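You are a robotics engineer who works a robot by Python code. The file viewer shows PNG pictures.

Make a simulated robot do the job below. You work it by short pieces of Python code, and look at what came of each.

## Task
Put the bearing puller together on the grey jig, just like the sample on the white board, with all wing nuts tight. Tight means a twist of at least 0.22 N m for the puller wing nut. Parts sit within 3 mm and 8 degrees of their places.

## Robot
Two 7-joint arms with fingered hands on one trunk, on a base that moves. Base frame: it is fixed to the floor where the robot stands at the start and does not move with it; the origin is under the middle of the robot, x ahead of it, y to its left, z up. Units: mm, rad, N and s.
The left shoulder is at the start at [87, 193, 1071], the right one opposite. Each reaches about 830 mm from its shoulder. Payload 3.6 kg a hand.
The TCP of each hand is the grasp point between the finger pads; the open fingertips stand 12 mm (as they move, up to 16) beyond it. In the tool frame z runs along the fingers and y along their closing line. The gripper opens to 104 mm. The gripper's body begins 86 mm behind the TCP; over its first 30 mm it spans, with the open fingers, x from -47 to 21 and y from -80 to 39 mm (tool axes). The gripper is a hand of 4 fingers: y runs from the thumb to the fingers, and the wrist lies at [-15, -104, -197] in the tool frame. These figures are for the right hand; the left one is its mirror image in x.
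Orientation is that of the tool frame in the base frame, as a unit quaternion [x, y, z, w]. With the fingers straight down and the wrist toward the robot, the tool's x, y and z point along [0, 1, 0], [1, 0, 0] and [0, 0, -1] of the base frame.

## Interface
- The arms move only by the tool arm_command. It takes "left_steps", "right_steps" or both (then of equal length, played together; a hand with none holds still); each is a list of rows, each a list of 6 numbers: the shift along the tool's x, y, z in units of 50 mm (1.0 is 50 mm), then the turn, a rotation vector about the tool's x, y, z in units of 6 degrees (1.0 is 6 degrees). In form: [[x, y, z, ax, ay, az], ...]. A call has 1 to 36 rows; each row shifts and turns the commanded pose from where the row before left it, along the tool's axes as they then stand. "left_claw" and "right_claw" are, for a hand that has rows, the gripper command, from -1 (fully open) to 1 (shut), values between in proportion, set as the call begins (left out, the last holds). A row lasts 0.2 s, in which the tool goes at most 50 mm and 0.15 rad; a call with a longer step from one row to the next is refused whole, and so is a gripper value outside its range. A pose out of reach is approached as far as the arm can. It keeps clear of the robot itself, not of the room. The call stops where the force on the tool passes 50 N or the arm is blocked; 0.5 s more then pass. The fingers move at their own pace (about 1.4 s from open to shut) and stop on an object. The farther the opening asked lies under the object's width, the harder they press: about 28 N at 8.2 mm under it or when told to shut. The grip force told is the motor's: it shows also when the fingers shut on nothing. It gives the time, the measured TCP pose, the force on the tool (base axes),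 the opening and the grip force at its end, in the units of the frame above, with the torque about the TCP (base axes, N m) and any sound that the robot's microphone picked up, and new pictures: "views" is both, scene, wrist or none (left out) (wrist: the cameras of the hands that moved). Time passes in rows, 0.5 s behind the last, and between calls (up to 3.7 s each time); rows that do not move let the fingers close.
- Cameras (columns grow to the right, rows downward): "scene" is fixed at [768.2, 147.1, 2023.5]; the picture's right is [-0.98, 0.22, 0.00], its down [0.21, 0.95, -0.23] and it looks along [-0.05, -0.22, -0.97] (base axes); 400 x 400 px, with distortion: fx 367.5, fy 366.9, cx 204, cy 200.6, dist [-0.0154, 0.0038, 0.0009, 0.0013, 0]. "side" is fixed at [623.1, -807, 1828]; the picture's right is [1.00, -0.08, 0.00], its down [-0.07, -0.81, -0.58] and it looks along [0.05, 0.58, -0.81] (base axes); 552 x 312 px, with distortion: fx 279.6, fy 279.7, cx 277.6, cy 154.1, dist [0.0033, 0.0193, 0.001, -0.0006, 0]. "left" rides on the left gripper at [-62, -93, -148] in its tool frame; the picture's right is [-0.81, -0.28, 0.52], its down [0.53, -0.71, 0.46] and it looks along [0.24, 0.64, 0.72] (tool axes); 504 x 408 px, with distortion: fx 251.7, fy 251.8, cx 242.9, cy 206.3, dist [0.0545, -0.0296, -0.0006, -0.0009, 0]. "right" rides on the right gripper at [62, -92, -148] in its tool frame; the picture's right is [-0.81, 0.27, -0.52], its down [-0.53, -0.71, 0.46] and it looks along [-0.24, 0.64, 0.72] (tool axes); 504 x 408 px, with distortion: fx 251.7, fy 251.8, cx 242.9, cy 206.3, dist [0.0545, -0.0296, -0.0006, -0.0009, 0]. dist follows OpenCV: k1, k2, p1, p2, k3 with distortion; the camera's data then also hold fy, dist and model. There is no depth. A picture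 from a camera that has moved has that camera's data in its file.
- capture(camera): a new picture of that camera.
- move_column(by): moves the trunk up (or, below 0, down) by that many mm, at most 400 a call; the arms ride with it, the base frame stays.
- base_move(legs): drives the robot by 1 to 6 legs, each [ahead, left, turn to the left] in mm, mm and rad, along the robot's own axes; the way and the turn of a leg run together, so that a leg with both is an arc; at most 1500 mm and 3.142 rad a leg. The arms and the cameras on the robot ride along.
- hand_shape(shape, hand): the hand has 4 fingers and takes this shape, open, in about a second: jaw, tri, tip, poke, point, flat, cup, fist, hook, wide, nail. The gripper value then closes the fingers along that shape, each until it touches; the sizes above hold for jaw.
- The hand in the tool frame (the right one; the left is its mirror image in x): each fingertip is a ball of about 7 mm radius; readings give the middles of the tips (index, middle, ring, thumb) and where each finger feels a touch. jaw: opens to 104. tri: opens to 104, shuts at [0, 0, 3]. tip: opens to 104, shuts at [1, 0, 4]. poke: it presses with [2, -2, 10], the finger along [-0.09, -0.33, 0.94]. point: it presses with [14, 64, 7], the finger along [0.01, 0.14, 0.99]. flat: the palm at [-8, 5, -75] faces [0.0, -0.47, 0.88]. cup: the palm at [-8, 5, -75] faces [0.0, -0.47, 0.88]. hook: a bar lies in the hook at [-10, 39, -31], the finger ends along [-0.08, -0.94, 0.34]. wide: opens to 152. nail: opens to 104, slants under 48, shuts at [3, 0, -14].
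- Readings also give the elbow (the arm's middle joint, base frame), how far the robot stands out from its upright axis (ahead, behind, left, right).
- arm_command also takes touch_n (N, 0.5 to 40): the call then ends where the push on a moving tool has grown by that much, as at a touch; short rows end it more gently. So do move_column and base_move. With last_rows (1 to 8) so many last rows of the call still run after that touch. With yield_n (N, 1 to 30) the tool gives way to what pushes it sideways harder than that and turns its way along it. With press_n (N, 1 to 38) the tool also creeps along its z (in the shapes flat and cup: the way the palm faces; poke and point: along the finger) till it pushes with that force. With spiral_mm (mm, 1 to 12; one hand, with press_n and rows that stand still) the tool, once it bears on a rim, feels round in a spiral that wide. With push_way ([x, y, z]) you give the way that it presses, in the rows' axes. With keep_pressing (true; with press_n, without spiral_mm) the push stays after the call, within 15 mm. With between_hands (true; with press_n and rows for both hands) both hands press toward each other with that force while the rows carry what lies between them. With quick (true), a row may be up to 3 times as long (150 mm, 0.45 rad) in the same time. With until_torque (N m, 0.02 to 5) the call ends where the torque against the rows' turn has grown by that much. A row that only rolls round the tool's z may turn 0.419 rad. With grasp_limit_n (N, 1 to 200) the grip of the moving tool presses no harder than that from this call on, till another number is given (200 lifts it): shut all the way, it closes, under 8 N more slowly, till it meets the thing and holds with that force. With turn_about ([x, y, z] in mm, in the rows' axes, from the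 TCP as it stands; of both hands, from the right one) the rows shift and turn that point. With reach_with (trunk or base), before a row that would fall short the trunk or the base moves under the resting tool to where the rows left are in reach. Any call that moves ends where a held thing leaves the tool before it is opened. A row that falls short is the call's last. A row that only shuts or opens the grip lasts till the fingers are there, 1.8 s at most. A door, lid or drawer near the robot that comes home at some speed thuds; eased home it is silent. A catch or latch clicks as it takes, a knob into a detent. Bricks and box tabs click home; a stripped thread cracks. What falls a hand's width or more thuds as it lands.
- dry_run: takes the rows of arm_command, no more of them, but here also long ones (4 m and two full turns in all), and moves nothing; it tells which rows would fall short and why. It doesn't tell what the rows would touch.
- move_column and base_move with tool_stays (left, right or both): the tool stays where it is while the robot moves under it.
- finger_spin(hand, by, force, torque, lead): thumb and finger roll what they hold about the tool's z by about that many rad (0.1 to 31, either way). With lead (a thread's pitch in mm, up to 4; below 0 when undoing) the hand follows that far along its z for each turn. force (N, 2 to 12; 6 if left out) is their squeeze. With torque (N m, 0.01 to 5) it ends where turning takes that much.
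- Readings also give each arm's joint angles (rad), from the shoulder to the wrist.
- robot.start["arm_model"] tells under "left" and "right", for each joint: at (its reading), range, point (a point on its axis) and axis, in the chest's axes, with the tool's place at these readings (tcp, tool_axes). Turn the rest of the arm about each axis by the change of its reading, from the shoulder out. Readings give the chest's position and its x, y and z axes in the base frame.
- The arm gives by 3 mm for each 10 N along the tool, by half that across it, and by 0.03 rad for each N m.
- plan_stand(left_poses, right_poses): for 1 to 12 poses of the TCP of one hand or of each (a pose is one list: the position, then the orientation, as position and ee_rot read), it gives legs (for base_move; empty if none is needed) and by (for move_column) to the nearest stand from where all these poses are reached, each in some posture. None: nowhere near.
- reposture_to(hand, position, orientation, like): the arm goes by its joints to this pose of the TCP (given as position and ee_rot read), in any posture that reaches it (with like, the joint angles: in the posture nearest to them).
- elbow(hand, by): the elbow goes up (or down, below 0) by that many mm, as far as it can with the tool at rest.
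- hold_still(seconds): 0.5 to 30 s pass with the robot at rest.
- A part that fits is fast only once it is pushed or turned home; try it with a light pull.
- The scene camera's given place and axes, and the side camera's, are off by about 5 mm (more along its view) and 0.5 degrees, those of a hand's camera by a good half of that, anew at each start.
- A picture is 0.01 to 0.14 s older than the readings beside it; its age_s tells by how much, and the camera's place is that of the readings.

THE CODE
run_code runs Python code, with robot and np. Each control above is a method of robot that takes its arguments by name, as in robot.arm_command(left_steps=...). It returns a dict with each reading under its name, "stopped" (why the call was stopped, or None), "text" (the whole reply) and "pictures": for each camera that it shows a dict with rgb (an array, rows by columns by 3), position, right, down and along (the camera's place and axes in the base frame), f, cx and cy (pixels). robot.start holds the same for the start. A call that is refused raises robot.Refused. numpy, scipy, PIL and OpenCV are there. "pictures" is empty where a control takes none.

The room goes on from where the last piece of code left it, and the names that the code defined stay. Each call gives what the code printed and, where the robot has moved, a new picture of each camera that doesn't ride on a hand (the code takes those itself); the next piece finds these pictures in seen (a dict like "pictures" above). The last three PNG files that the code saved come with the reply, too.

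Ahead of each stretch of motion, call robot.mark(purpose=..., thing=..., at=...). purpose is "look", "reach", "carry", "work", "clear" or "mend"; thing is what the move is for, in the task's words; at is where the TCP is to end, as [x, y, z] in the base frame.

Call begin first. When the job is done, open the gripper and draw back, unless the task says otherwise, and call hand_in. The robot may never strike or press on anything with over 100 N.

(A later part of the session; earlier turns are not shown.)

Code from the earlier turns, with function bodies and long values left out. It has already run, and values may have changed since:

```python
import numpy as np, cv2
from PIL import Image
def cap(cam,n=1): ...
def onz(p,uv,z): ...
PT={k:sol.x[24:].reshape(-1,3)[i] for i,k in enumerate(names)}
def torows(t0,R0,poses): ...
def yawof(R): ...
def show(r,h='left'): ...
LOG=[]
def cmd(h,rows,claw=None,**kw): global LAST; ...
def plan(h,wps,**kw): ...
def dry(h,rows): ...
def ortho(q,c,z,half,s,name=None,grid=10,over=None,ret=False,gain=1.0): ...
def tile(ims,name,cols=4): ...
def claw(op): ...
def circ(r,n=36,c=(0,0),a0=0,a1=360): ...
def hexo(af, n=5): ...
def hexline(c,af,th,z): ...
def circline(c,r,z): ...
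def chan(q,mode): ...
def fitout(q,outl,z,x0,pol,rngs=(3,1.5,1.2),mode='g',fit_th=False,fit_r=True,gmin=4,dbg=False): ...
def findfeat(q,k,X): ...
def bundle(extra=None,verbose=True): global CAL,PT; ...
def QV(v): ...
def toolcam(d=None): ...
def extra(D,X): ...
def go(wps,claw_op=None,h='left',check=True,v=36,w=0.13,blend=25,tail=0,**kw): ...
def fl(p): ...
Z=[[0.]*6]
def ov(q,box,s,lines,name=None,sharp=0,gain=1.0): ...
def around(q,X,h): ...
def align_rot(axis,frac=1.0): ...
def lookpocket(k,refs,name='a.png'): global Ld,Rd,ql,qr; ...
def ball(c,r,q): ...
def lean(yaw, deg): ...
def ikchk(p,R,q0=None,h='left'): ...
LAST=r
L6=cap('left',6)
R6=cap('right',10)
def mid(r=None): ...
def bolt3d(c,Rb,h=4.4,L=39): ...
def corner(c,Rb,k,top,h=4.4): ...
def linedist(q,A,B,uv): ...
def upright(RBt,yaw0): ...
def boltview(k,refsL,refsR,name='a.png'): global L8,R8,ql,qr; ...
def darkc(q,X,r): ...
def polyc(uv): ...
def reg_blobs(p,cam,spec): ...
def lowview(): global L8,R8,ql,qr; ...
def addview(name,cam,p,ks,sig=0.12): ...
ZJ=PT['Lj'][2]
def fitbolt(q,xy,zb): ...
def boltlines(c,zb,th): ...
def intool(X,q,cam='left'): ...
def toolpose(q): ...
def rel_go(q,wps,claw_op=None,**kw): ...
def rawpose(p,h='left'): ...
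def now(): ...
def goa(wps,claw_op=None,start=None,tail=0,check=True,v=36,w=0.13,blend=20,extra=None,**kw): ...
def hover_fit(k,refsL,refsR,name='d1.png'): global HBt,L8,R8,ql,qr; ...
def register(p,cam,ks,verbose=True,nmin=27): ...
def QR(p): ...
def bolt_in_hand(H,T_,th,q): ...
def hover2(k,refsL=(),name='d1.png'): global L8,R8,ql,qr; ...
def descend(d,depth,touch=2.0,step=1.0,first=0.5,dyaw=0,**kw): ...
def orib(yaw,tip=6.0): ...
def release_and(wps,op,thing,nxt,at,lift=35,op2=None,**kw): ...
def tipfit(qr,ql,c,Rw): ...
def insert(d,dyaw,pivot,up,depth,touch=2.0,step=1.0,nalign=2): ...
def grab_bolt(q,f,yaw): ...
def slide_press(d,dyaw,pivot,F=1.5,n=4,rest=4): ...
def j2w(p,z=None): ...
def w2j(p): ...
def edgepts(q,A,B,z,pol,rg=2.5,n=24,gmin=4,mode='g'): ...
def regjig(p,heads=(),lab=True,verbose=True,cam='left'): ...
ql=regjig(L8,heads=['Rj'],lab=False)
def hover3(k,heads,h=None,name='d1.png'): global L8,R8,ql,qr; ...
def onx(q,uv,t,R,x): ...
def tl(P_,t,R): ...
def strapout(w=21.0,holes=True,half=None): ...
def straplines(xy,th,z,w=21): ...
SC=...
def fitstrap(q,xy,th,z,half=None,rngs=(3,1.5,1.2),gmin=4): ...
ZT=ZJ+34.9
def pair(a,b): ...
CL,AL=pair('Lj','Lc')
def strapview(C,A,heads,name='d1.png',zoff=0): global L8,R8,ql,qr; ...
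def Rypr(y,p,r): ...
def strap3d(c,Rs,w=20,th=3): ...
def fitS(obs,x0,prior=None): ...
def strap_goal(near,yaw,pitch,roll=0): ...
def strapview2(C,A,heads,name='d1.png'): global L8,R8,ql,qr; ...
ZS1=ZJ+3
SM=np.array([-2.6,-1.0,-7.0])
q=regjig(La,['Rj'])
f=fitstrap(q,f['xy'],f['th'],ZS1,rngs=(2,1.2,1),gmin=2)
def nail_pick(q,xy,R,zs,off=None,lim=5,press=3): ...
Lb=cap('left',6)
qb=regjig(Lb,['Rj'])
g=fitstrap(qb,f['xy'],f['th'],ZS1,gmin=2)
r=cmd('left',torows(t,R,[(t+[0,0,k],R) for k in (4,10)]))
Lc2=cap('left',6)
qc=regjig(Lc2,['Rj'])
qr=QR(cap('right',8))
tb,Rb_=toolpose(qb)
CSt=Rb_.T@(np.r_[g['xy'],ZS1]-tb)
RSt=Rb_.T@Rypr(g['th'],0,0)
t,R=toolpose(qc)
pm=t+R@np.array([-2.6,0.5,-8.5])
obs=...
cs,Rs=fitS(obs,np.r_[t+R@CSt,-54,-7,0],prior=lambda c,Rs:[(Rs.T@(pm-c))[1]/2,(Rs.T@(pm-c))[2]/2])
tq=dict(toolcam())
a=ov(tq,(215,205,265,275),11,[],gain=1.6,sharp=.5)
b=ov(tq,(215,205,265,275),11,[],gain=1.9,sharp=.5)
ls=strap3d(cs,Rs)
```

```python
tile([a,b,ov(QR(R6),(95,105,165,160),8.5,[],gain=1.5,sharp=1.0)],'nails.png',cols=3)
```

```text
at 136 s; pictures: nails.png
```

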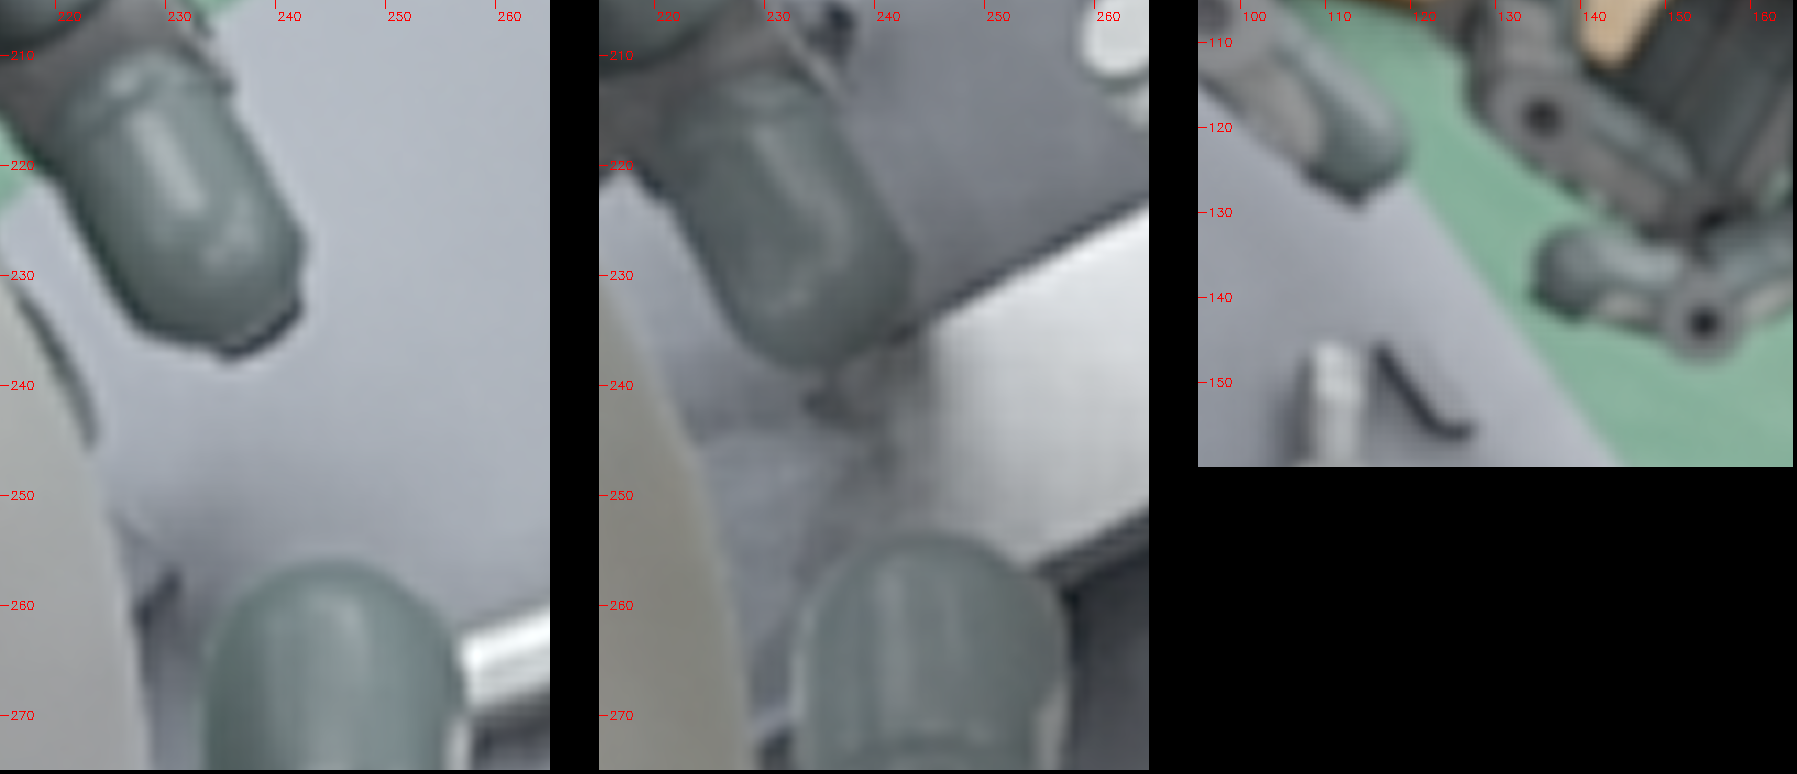

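```python
CSt=R.T@(cs-t); RSt=R.T@Rs; near0=cs+Rs@[-32,0,0]; near1=np.r_[PT['Lj'][:2]+[0,0.4],ZT-2.0]
poses=[strap_goal(near0+(near1-near0)*s,-52.5+(AL+52.5)*u,-8.2,1.8) for s,u in [(0.2,0),(0.5,0),(0.8,0.03),(1,0.15),(1,0.4),(1,0.7),(1,0.9),(1,1)]]
r=cmd('left',torows(t,R,poses)); print(r['left_fingertips'])
strapview2(CL,AL,['Rj'])
```

```text
left t 137.9 [ 721.8 -168.3  926.6] yaw -123.0 tilt [-1.58 -2.52] F [0.0, 0.2, -0.3] T [0.04, 0.01, -0.01] open 14.1 grip 5.1 | left joints allow a turn about the tool's z of: [2.443, -3.316]
[[-2.6, 14.1, -13.1], [8.9, -3.1, -57.0], [24.7, -5.8, -63.7], [-2.6, -17.1, -14.7]]
reg ['far31', 'left36', 'near40', 'right19', 'l140', 'l28', 'l340', 'l48'] [ 0.08 -0.22 -1.21] [-0.01  0.03  0.01] rms 0.35
model near [ 0.8 -0.2  0.1] far [0.3 0.2 9.2]
at 138 s; pictures: scene, side, d1.png
```

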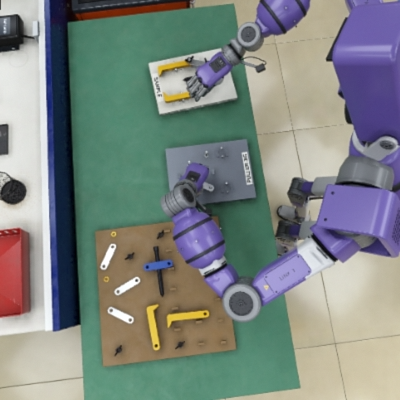

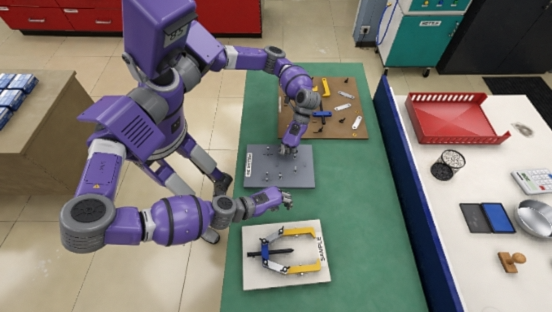

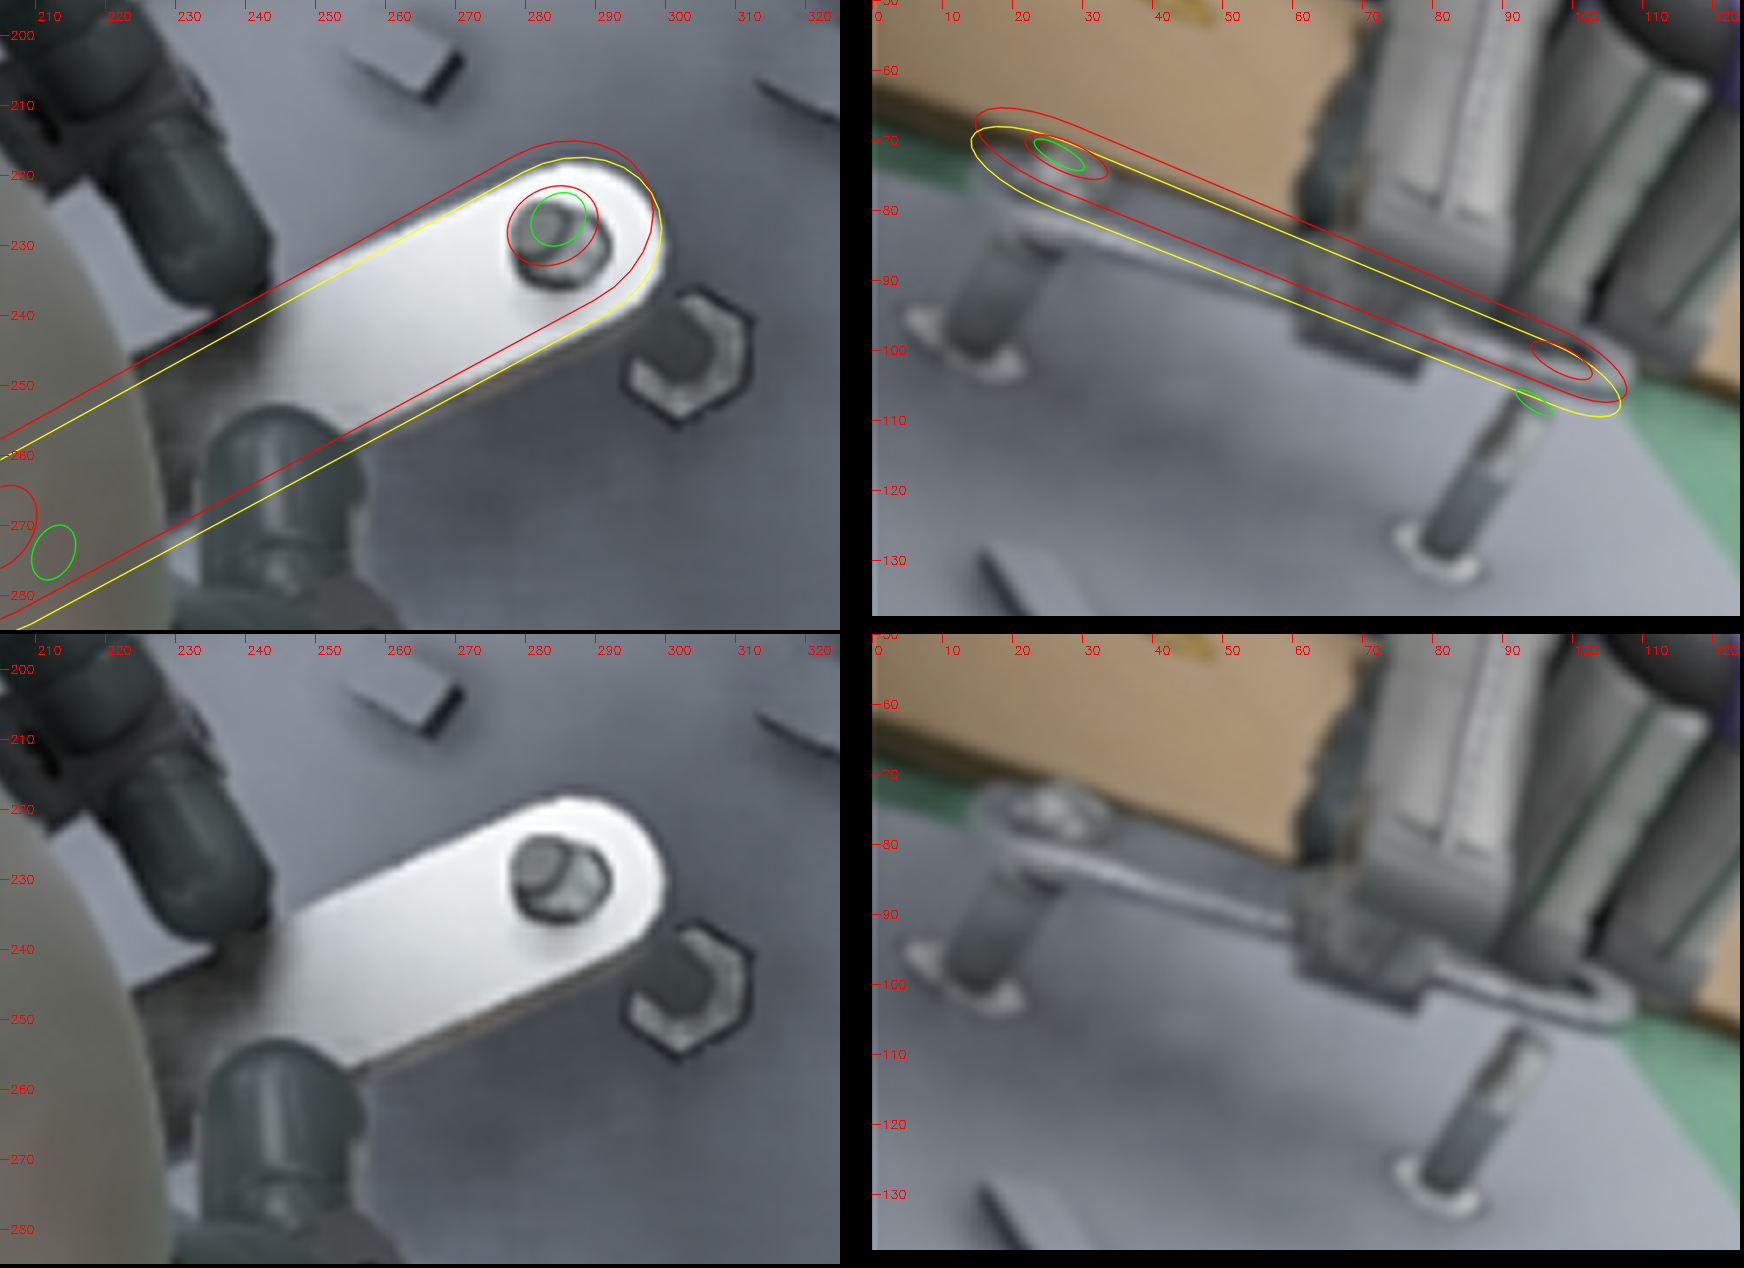

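```python
t,R=toolpose(ql); pm=t+R@np.array([-2.6,-1,-8.0])
obs=[('ln',ql,(-32,-10,0),(32,-10,0),u,0.4) for u in [(225,245.6),(250,234.2),(277,220.8)]]
obs+=[('ln',ql,(-32,10,0),(32,10,0),u,0.5) for u in [(257,256.3),(274,248.3),(291,240.5)]]
obs+=[('arc',ql,np.array([-32,0,0]),10,u,0.3) for u in [(286.5,218.2),(295,221.3),(299.7,230),(297.5,236.5)]]+[('pt',ql,(-32,0,0),(285.2,229.8),0.6)]
obs+=[('ln',qr,(-32,-10,-1.5),(32,-10,-1.5),u,0.4) for u in [(22,80.8),(40,86),(58,91.2),(82,98),(100,103.6)]]+[('pt',qr,(32,0,0),(101.3,100),0.5),('pt',qr,(-32,0,0),(26.8,76.8),0.8)]
cs,Rs=fitS(obs,np.r_[t+R@CSt,AL,-14,0],prior=lambda c,Rs:[(Rs.T@(pm-c))[1]/2,(Rs.T@(pm-c))[2]/2])
print('near',(cs+Rs@[-32,0,0]-np.r_[PT['Lj'][:2],ZT]).round(1),'far',(cs+Rs@[32,0,0]-np.r_[PT['Lc'][:2],ZT]).round(1),'centre in tool',(R.T@(cs-t)).round(1))
print('Lj tip',onz(ql,[(281.8,227.8)],ZT)[0]-PT['Lj'],'Lc tip by right',onz(qr,[(93.9,107.3)],ZT)[0]-PT['Lc'])
ls=strap3d(cs,Rs); tile([ov(ql,(205,195,325,285),7,ls,gain=1.2,sharp=.3),ov(qr,(0,55,124,135),7,ls,sharp=.7,gain=1.4)],'d1.png')
```

```text
cost 9.9 x [ 7.206e+02 -1.636e+02  9.371e+02 -2.960e+01 -1.530e+01  2.000e-01] sd [0.2 0.2 0.3 0.5 0.4 1.7]
near [ 1.5 -0.8 -3.7] far [-0.   1.2 13.3] centre in tool [-2.9 -1.4 -8.9]
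Lj tip [ 1.83740645 -1.35295973 34.9       ] Lc tip by right [-8.86747094e-01  3.72638134e-03  3.48388910e+01]
at 138 s; pictures: d1.png
```

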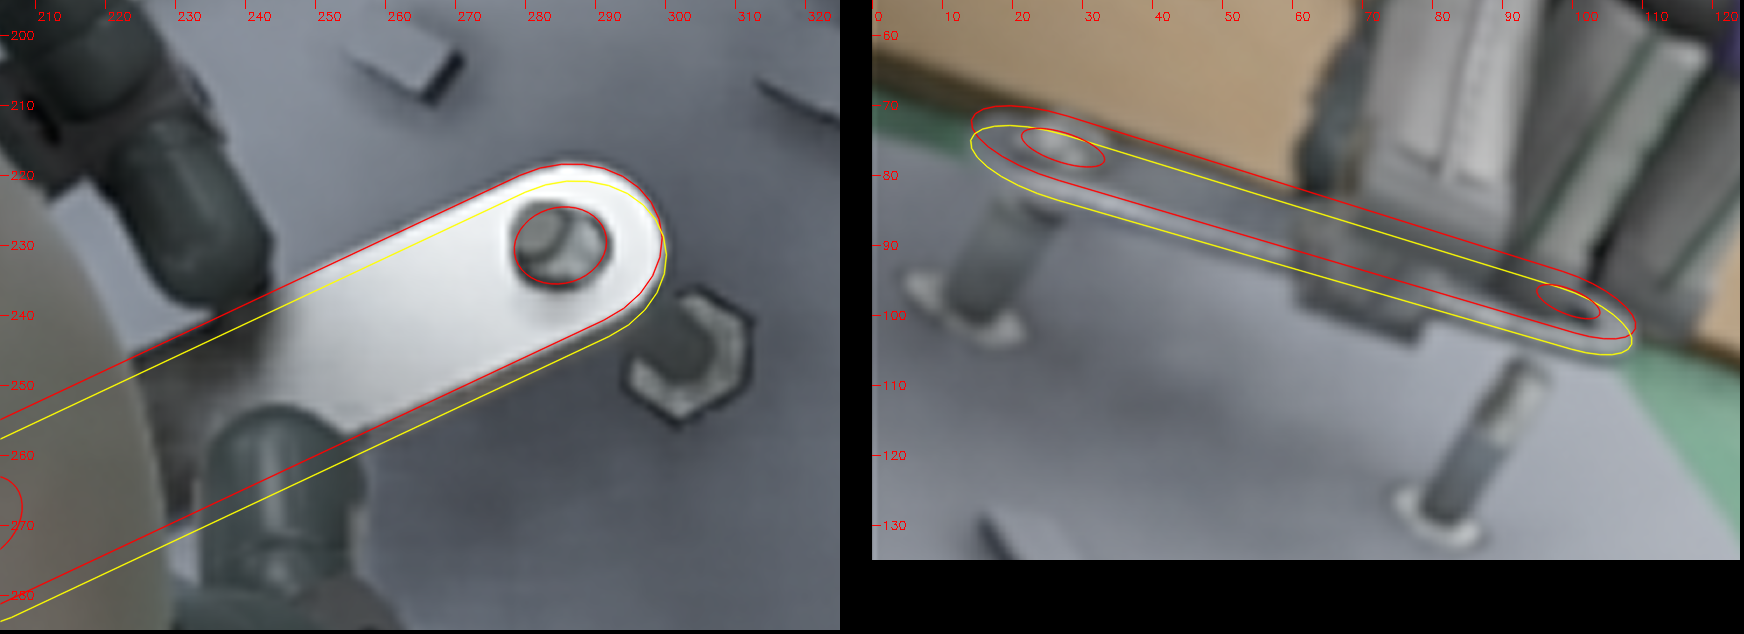

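```python
import inspect
print(cs,Rs,toolpose(ql),PT)
```

```text
[ 720.558619   -163.56250209  937.14357558] [[ 0.83890961  0.49223974 -0.23222984]
 [-0.47563601  0.87045023  0.12683373]
 [ 0.26457712  0.00405484  0.96435601]] (array([ 722.01809343, -166.70262726,  928.3108196 ]), array([[ 0.83913448, -0.54327622, -0.02653825],
       [-0.54392294, -0.83803664, -0.04292349],
       [ 0.00107929,  0.05045334, -0.99872584]])) {'S1a': array([786.41231014,  35.53235792, 894.11842717]), 'S1b': array([751.57392274,  89.25721716, 894.10569614]), 'S2a': array([975.41085705,  76.36308937, 894.11748561]), 'S2b': array([1036.12668053,   96.5849756 ,  894.11006148]), 'S3a': array([1029.2715514 ,  -39.73238422,  894.12731249]), 'S3b': array([1065.47371282,   13.06254834,  894.11061728]), 'S4a': array([1065.63022055,  145.7026302 ,  894.16191209]), 'S4b': array([1014.58847821,  184.34005196,  894.08847033]), 'Xa': array([868.99586254,  48.59461957, 904.01990001]), 'Xb': array([934.9163004 ,  44.78709771, 904.08691131]), 'J1': array([794.37175076, 215.45920001, 903.89718941]), 'J2': array([951.62672918, 270.94278479, 903.92755499]), 'W1': array([743.90305491,  -5.34332988, 891.82986133]), 'W2': array([804.07902385,   1.08157118, 891.80013149]), 'W3': array([1020.9893804 ,  -79.02269094,  891.81025955]), 'W4': array([1065.55115515,   52.11082792,  891.79663756]), 'T1': array([689.21366251, -63.38991035, 888.54525409]), 'T2': array([1076.6774606 , -100.87882355,  888.53616173]), 'T3': array([1115.24314204,  295.23390229,  888.53906138]), 'T4': array([727.90063183, 332.78755979, 888.54141859]), 'G1': array([ 825.75129648, -120.77808555,  897.45828604]), 'G2': array([557.61910622, -94.43212089, 897.44698683]), 'G3': array([ 538.70859833, -293.10045776,  897.44735855]), 'G4': array([ 805.85017468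, -318.71730861,  897.44797107]), 'Lj': array([ 692.24072457, -147.58242532,  897.4416125 ]), 'Lc': array([ 747.41997312, -180.02149842,  897.50272152]), 'Rc': array([ 741.08646587, -245.72392747,  897.43234619]), 'Rj': array([ 680.78635646, -267.05537913,  897.40044367])}
at 138 s; pictures: none, as the robot has not moved
```

```python
pl=cap('left',8); pr=cap('right',8)
ql2=regjig(pl,heads=['Rj']); qr=QR(pr)
L=strap3d(cs,Rs)
a=ov(ql2,around(ql2,[*CL,ZT],70),6,L,gain=1.3); b=ov(qr,around(qr,[*CL,ZT],35),12,L,gain=1.3)
tile([a,b],'a.png',2)
Image.fromarray(cv2.resize(pl['rgb'],None,fx=2,fy=2,interpolation=cv2.INTER_CUBIC)).save('b.png')
print(toolpose(ql2))
```

```text
reg ['far31', 'left36', 'near40', 'right19', 'l140', 'l28', 'l340', 'l48'] [-0.12 -0.08 -1.2 ] [ 0.    0.07 -0.02] rms 0.34
(array([ 722.11619217, -166.70314774,  928.2711848 ]), array([[ 8.39065218e-01, -5.43344306e-01, -2.73226112e-02],
       [-5.44030840e-01, -8.37999676e-01, -4.22727855e-02],
       [ 7.23379632e-05,  5.03339671e-02, -9.98732440e-01]]))
at 138 s; pictures: a.png, b.png
```

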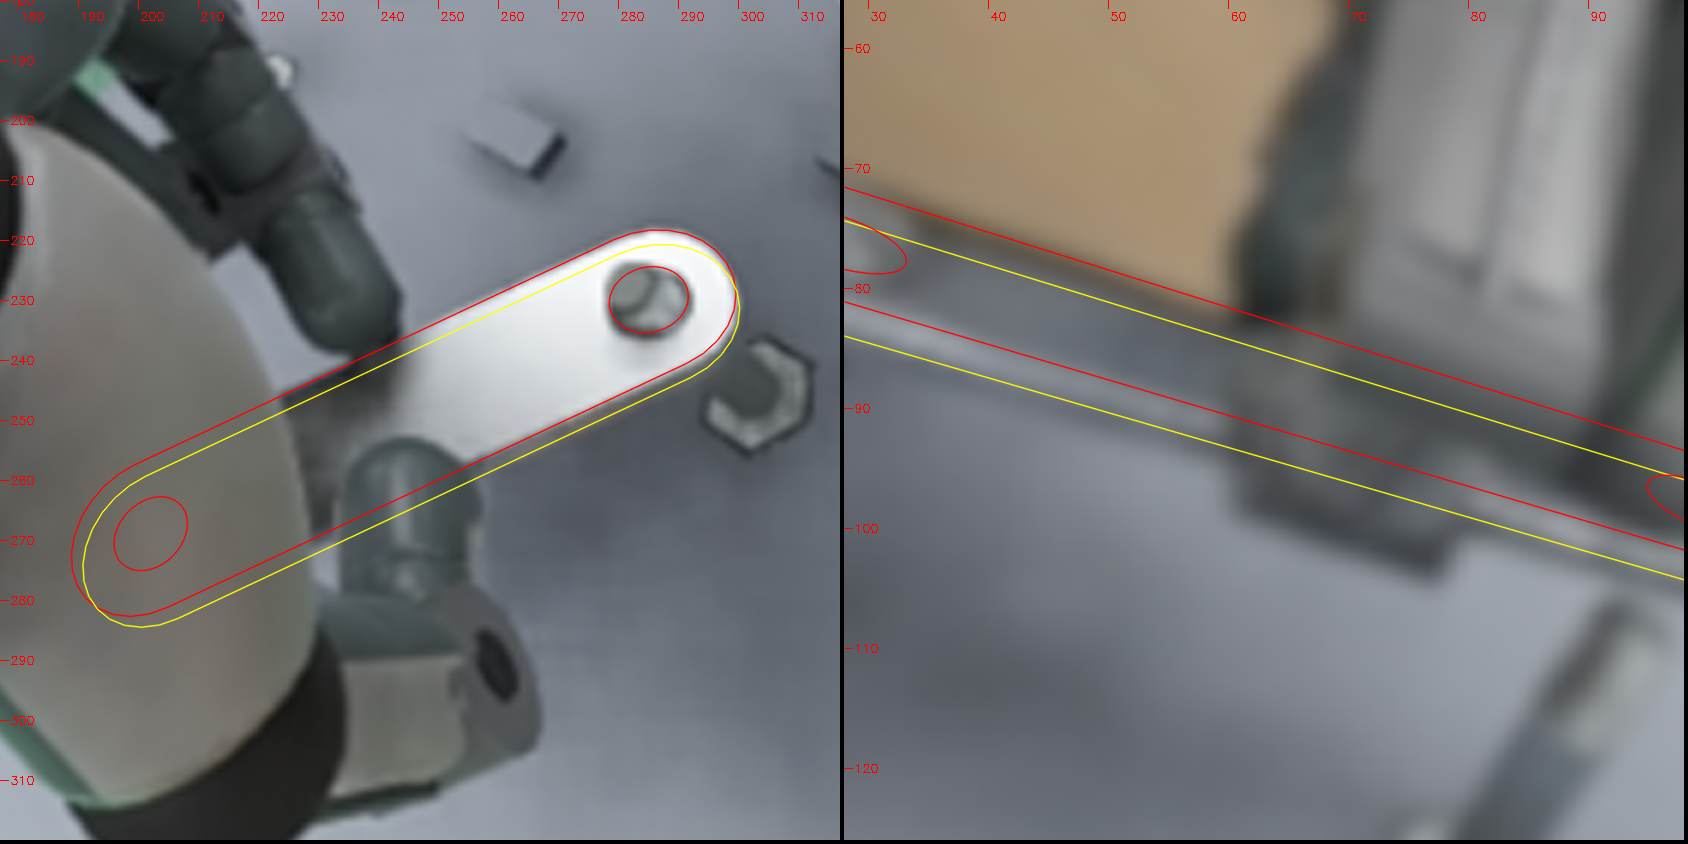

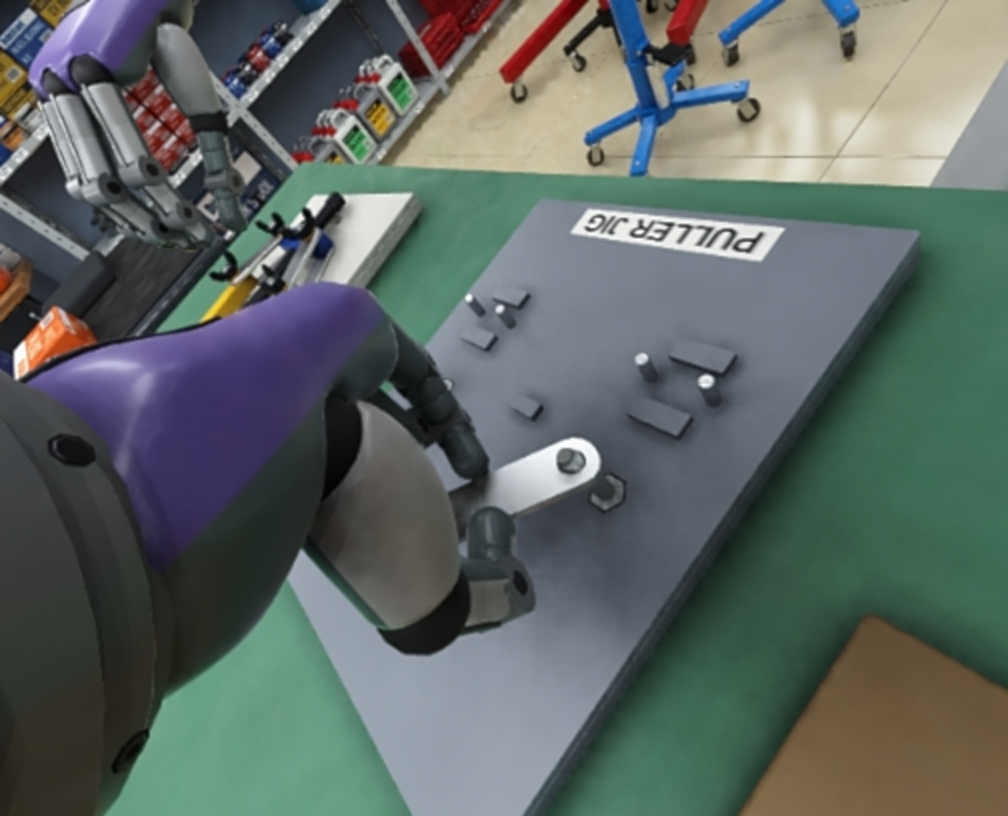

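```python
t,R=toolpose(ql2); CSt=R.T@(cs-t); RSt=R.T@Rs
print(CSt)
P=[strap_goal((693.2,-148.2,928.6),-30.0,-13),strap_goal((692.8,-147.9,928.6),-30.3,-10),strap_goal((692.6,-147.8,928.6),-30.45,-7.5)]
for p,Rr in P: print(p.round(1),np.degrees(Rr[:2,2]).round(1))
robot.mark(purpose='carry',thing='lower left strap',at=fl(P[-1][0]-[0,0,15]))
r=cmd('left',torows(t,R,P))
strapview2(np.array(CL[:2]),AL,['Rj'])
```

```text
[-3.01487176 -1.33897889 -8.95135136]
[ 721.4 -166.8  926.8] [-3.7 -1.4]
[ 720.8 -166.6  925.1] [-6.3  0.1]
[ 720.4 -166.4  923.6] [-8.5  1.4]
left t 138.9 [ 716.8 -167.4  919.4] yaw -123.3 tilt [-8.46  1.24] F [-0.1, 0.0, -1.0] T [-0.01, 0.02, 0.0] open 14.1 grip 4.8 | left joints allow a turn about the tool's z of: [2.269, -3.491]
reg ['far21', 'left36', 'near40', 'right17', 'l140', 'l28', 'l340', 'l48'] [ 0.26  0.5  -0.5 ] [-0.05  0.01  0.06] rms 0.36
model near [-0.5 -0.5 -6.1] far [-0.9 -0.2  2.3]
at 139 s; pictures: scene, side, d1.png
```

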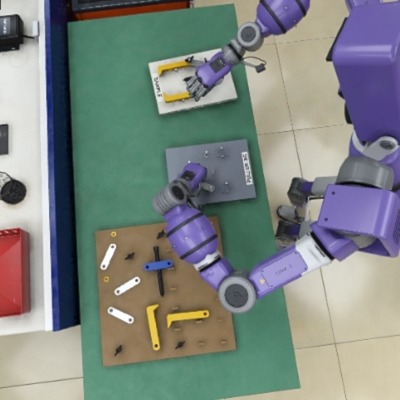

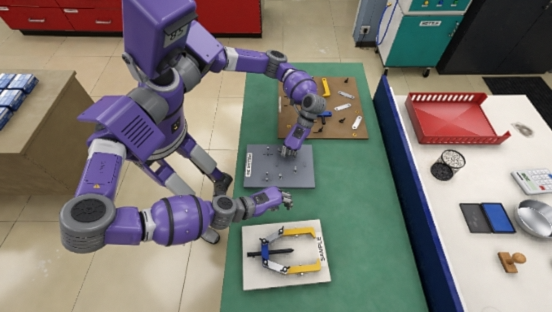

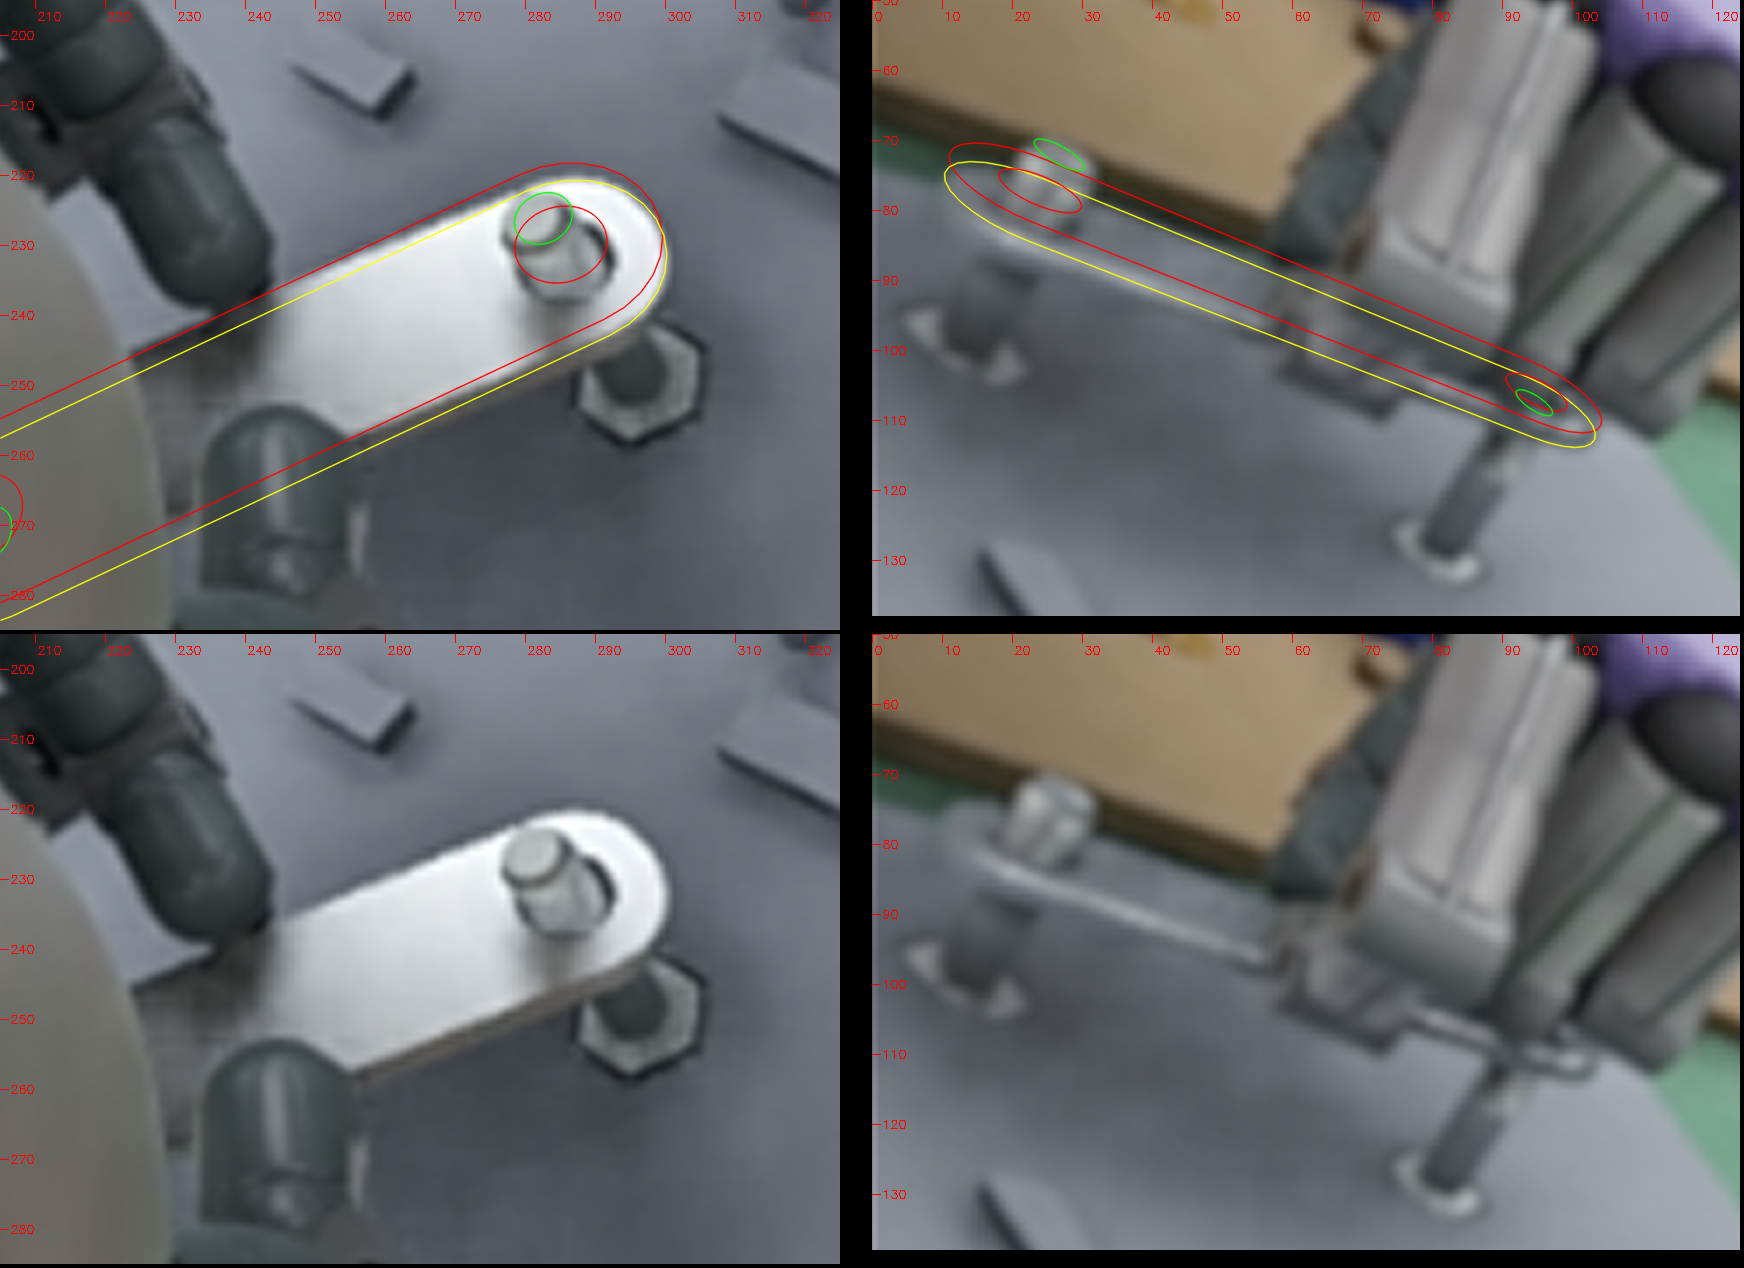

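```python
R8=cap('right',24); qr=QR(R8)
t,R=toolpose(ql); print(t, np.degrees(R[:2,2]))
c=t+R@CSt; Rw=R@RSt
tips=[(circline(PT[k][:2],2.9,ZT),1) for k in('Lj','Lc')]+[(circline(PT[k][:2],3.9,ZT-8),1) for k in('Lj','Lc')]
a=ov(qr,(70,92,115,137),20,[],sharp=1.0,gain=1.3); b=ov(qr,(70,92,115,137),20,strap3d(c,Rw)+tips,sharp=1.0,gain=1.3)
tile([a,b],'a.png',2)
print(LAST['left_fingertips'],LAST.get('left_touch'),[k for k in LAST if k.startswith('left')])
```

```text
[ 719.54553128 -166.71630539  921.23584873] [-8.46755875  1.30539469]
[[-2.6, 14.1, -13.1], [8.9, -3.1, -57.0], [24.7, -5.8, -63.7], [-2.6, -17.1, -14.7]] [[0.9, 9.1, -8.4], None, None, [1.4, -11.1, -7.4]] ['left_position', 'left_ee_rot', 'left_force', 'left_ft_torque', 'left_opening', 'left_finger_force', 'left_shape', 'left_fingertips', 'left_touch', 'left_joint angles', 'left_elbow', "left joints allow a turn about the tool's z of"]
at 139 s; pictures: a.png
```

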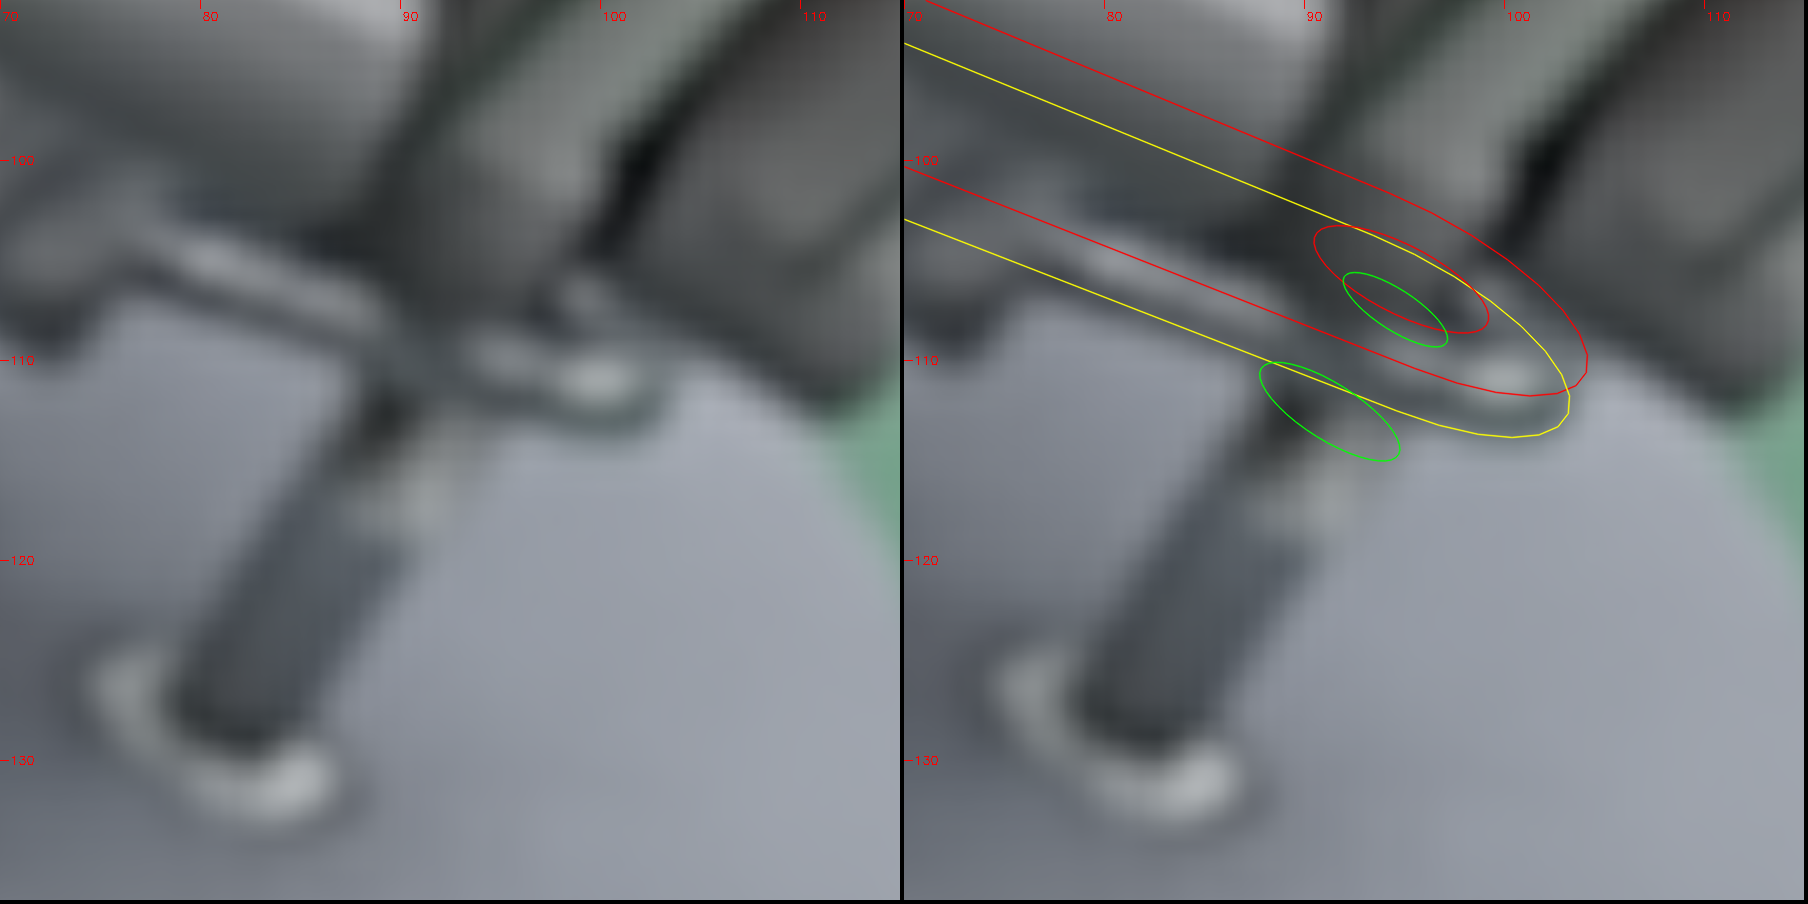

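```python
t,R=toolpose(ql)
cs=t+R@CSt; cs[2]-=1.3; Rs=Rypr(-30.4,-10,0); CSt=R.T@(cs-t); RSt=R.T@Rs
print((cs+Rs@[-32,0,0]).round(1),(cs+Rs@[32,0,0]).round(1))
P=[strap_goal((692.7,-148.0,924.0),-30.45,-7.5),strap_goal((692.7,-148.0,923.8),-30.45,-5),strap_goal((692.7,-147.9,922.5),-30.45,-3.5),strap_goal((692.7,-147.9,920.5),-30.45,-3)]
for p,Rr in P: print(p.round(1),np.degrees(Rr[:2,2]).round(1))
r=cmd('left',torows(t,R,P),touch_n=2.5)
strapview2(np.array(CL[:2]),AL,['Rj']); print(r['left_touch'])
```

```text
[ 691.9 -148.2  923.6] [ 746.3 -180.1  934.7]
[ 720.2 -166.5  920.2] [-10.6   2.6]
[ 720.  -166.4  918.6] [-12.7   3.8]
[ 719.9 -166.2  916.4] [-14.    4.5]
[ 719.8 -166.2  914.2] [-14.4   4.8]
left t 140.0 [ 720.  -166.1  911.6] yaw -123.0 tilt [-14.43   4.47] F [-0.8, 0.5, -0.2] T [-0.01, 0.03, -0.01] open 13.7 grip 4.9 | left joints allow a turn about the tool's z of: [2.094, -3.665]
reg ['far16', 'left36', 'near40', 'right16', 'l140', 'l28', 'l340', 'l48'] [ 0.32 -0.23 -0.83] [-0.09  0.03  0.02] rms 0.37
model near [  1.4  -0.1 -11.7] far [ 1.3 -0.  -8.2]
[[1.9, 9.2, -6.4], None, None, [1.3, -11.2, -6.7]]
at 140 s; pictures: scene, side, d1.png
```

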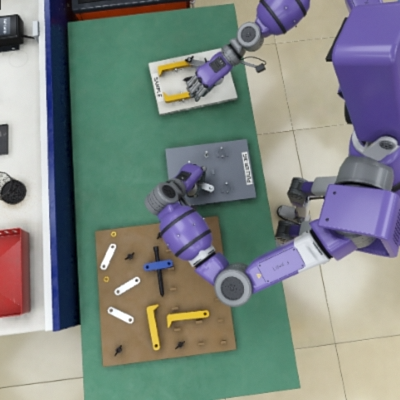

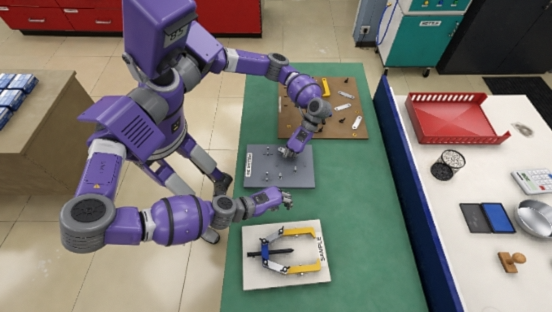

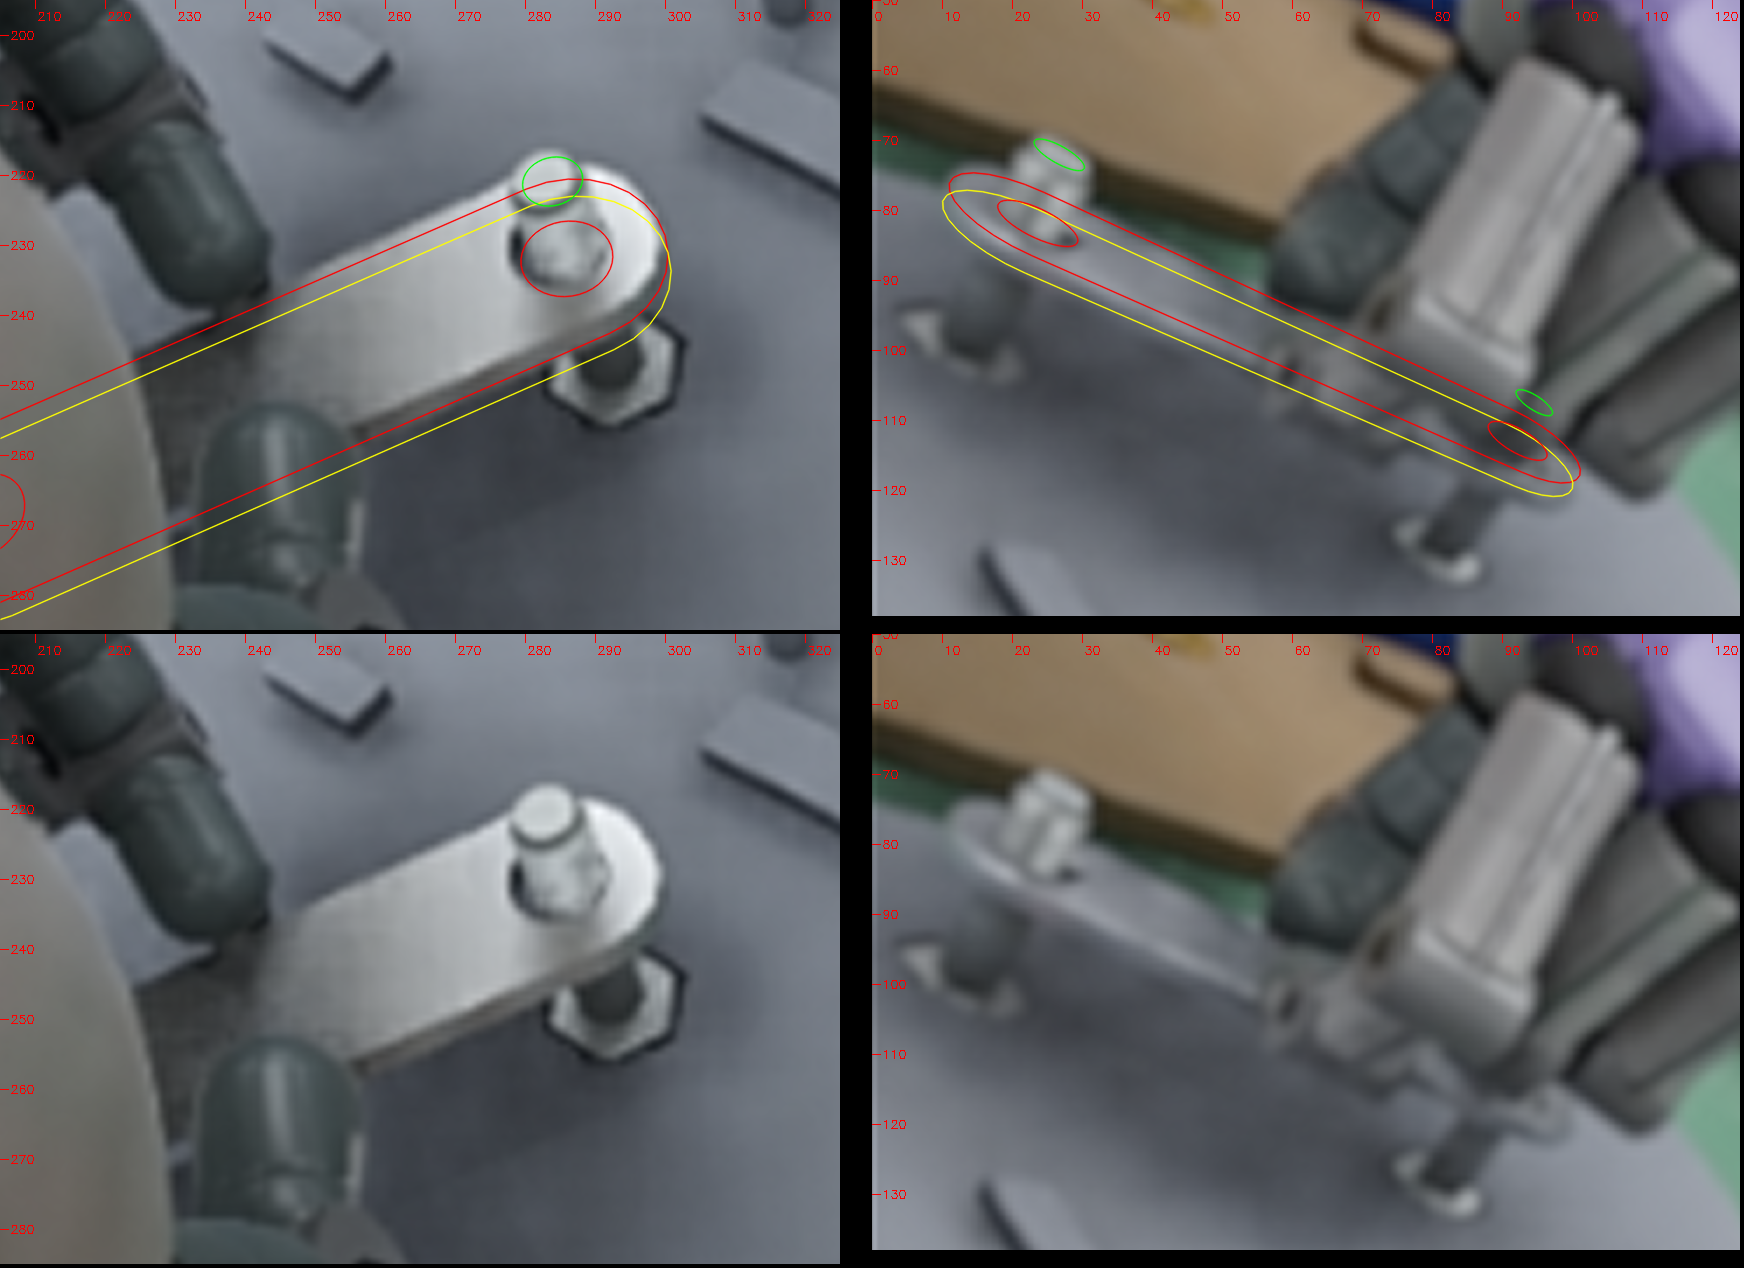

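```python
for r in LOG[-22:]:
    print(r['t'],r['left_opening'],r['left_finger_force'],r['left_touch'],r['left_fingertips'][0],r['left_fingertips'][3])
print(SM,SC)
```

```text
103.4 1.7 3.7 [[-4.2, 1.6, -10.5], None, None, [-4.2, -6.4, -9.3]] [-4.6, 6.2, -12.8] [-2.8, -11.9, -15.6]
104.9 1.8 3.5 [[-5.5, 1.2, -8.1], None, None, [-3.9, -6.2, -11.2]] [-4.6, 6.2, -12.8] [-2.8, -11.9, -15.6]
107.0 2.0 2.8 [[-5.3, 1.3, -9.7], None, None, [-4.5, -6.0, -12.4]] [-4.3, 4.6, -14.1] [-2.2, -12.3, -15.0]
109.1 1.9 3.1 [[-5.8, -0.1, -10.0], None, None, [-4.8, -7.4, -10.6]] [-4.3, 4.6, -14.1] [-3.3, -12.3, -14.6]
Traceback (most recent call last):
  File "code106", line 2, in <module>
    print(r['t'],r['left_opening'],r['left_finger_force'],r['left_touch'],r['left_fingertips'][0],r['left_fingertips'][3])
                                                          ~^^^^^^^^^^^^^^
KeyError: 'left_touch'
at 140 s; pictures: none, as the robot has not moved
```

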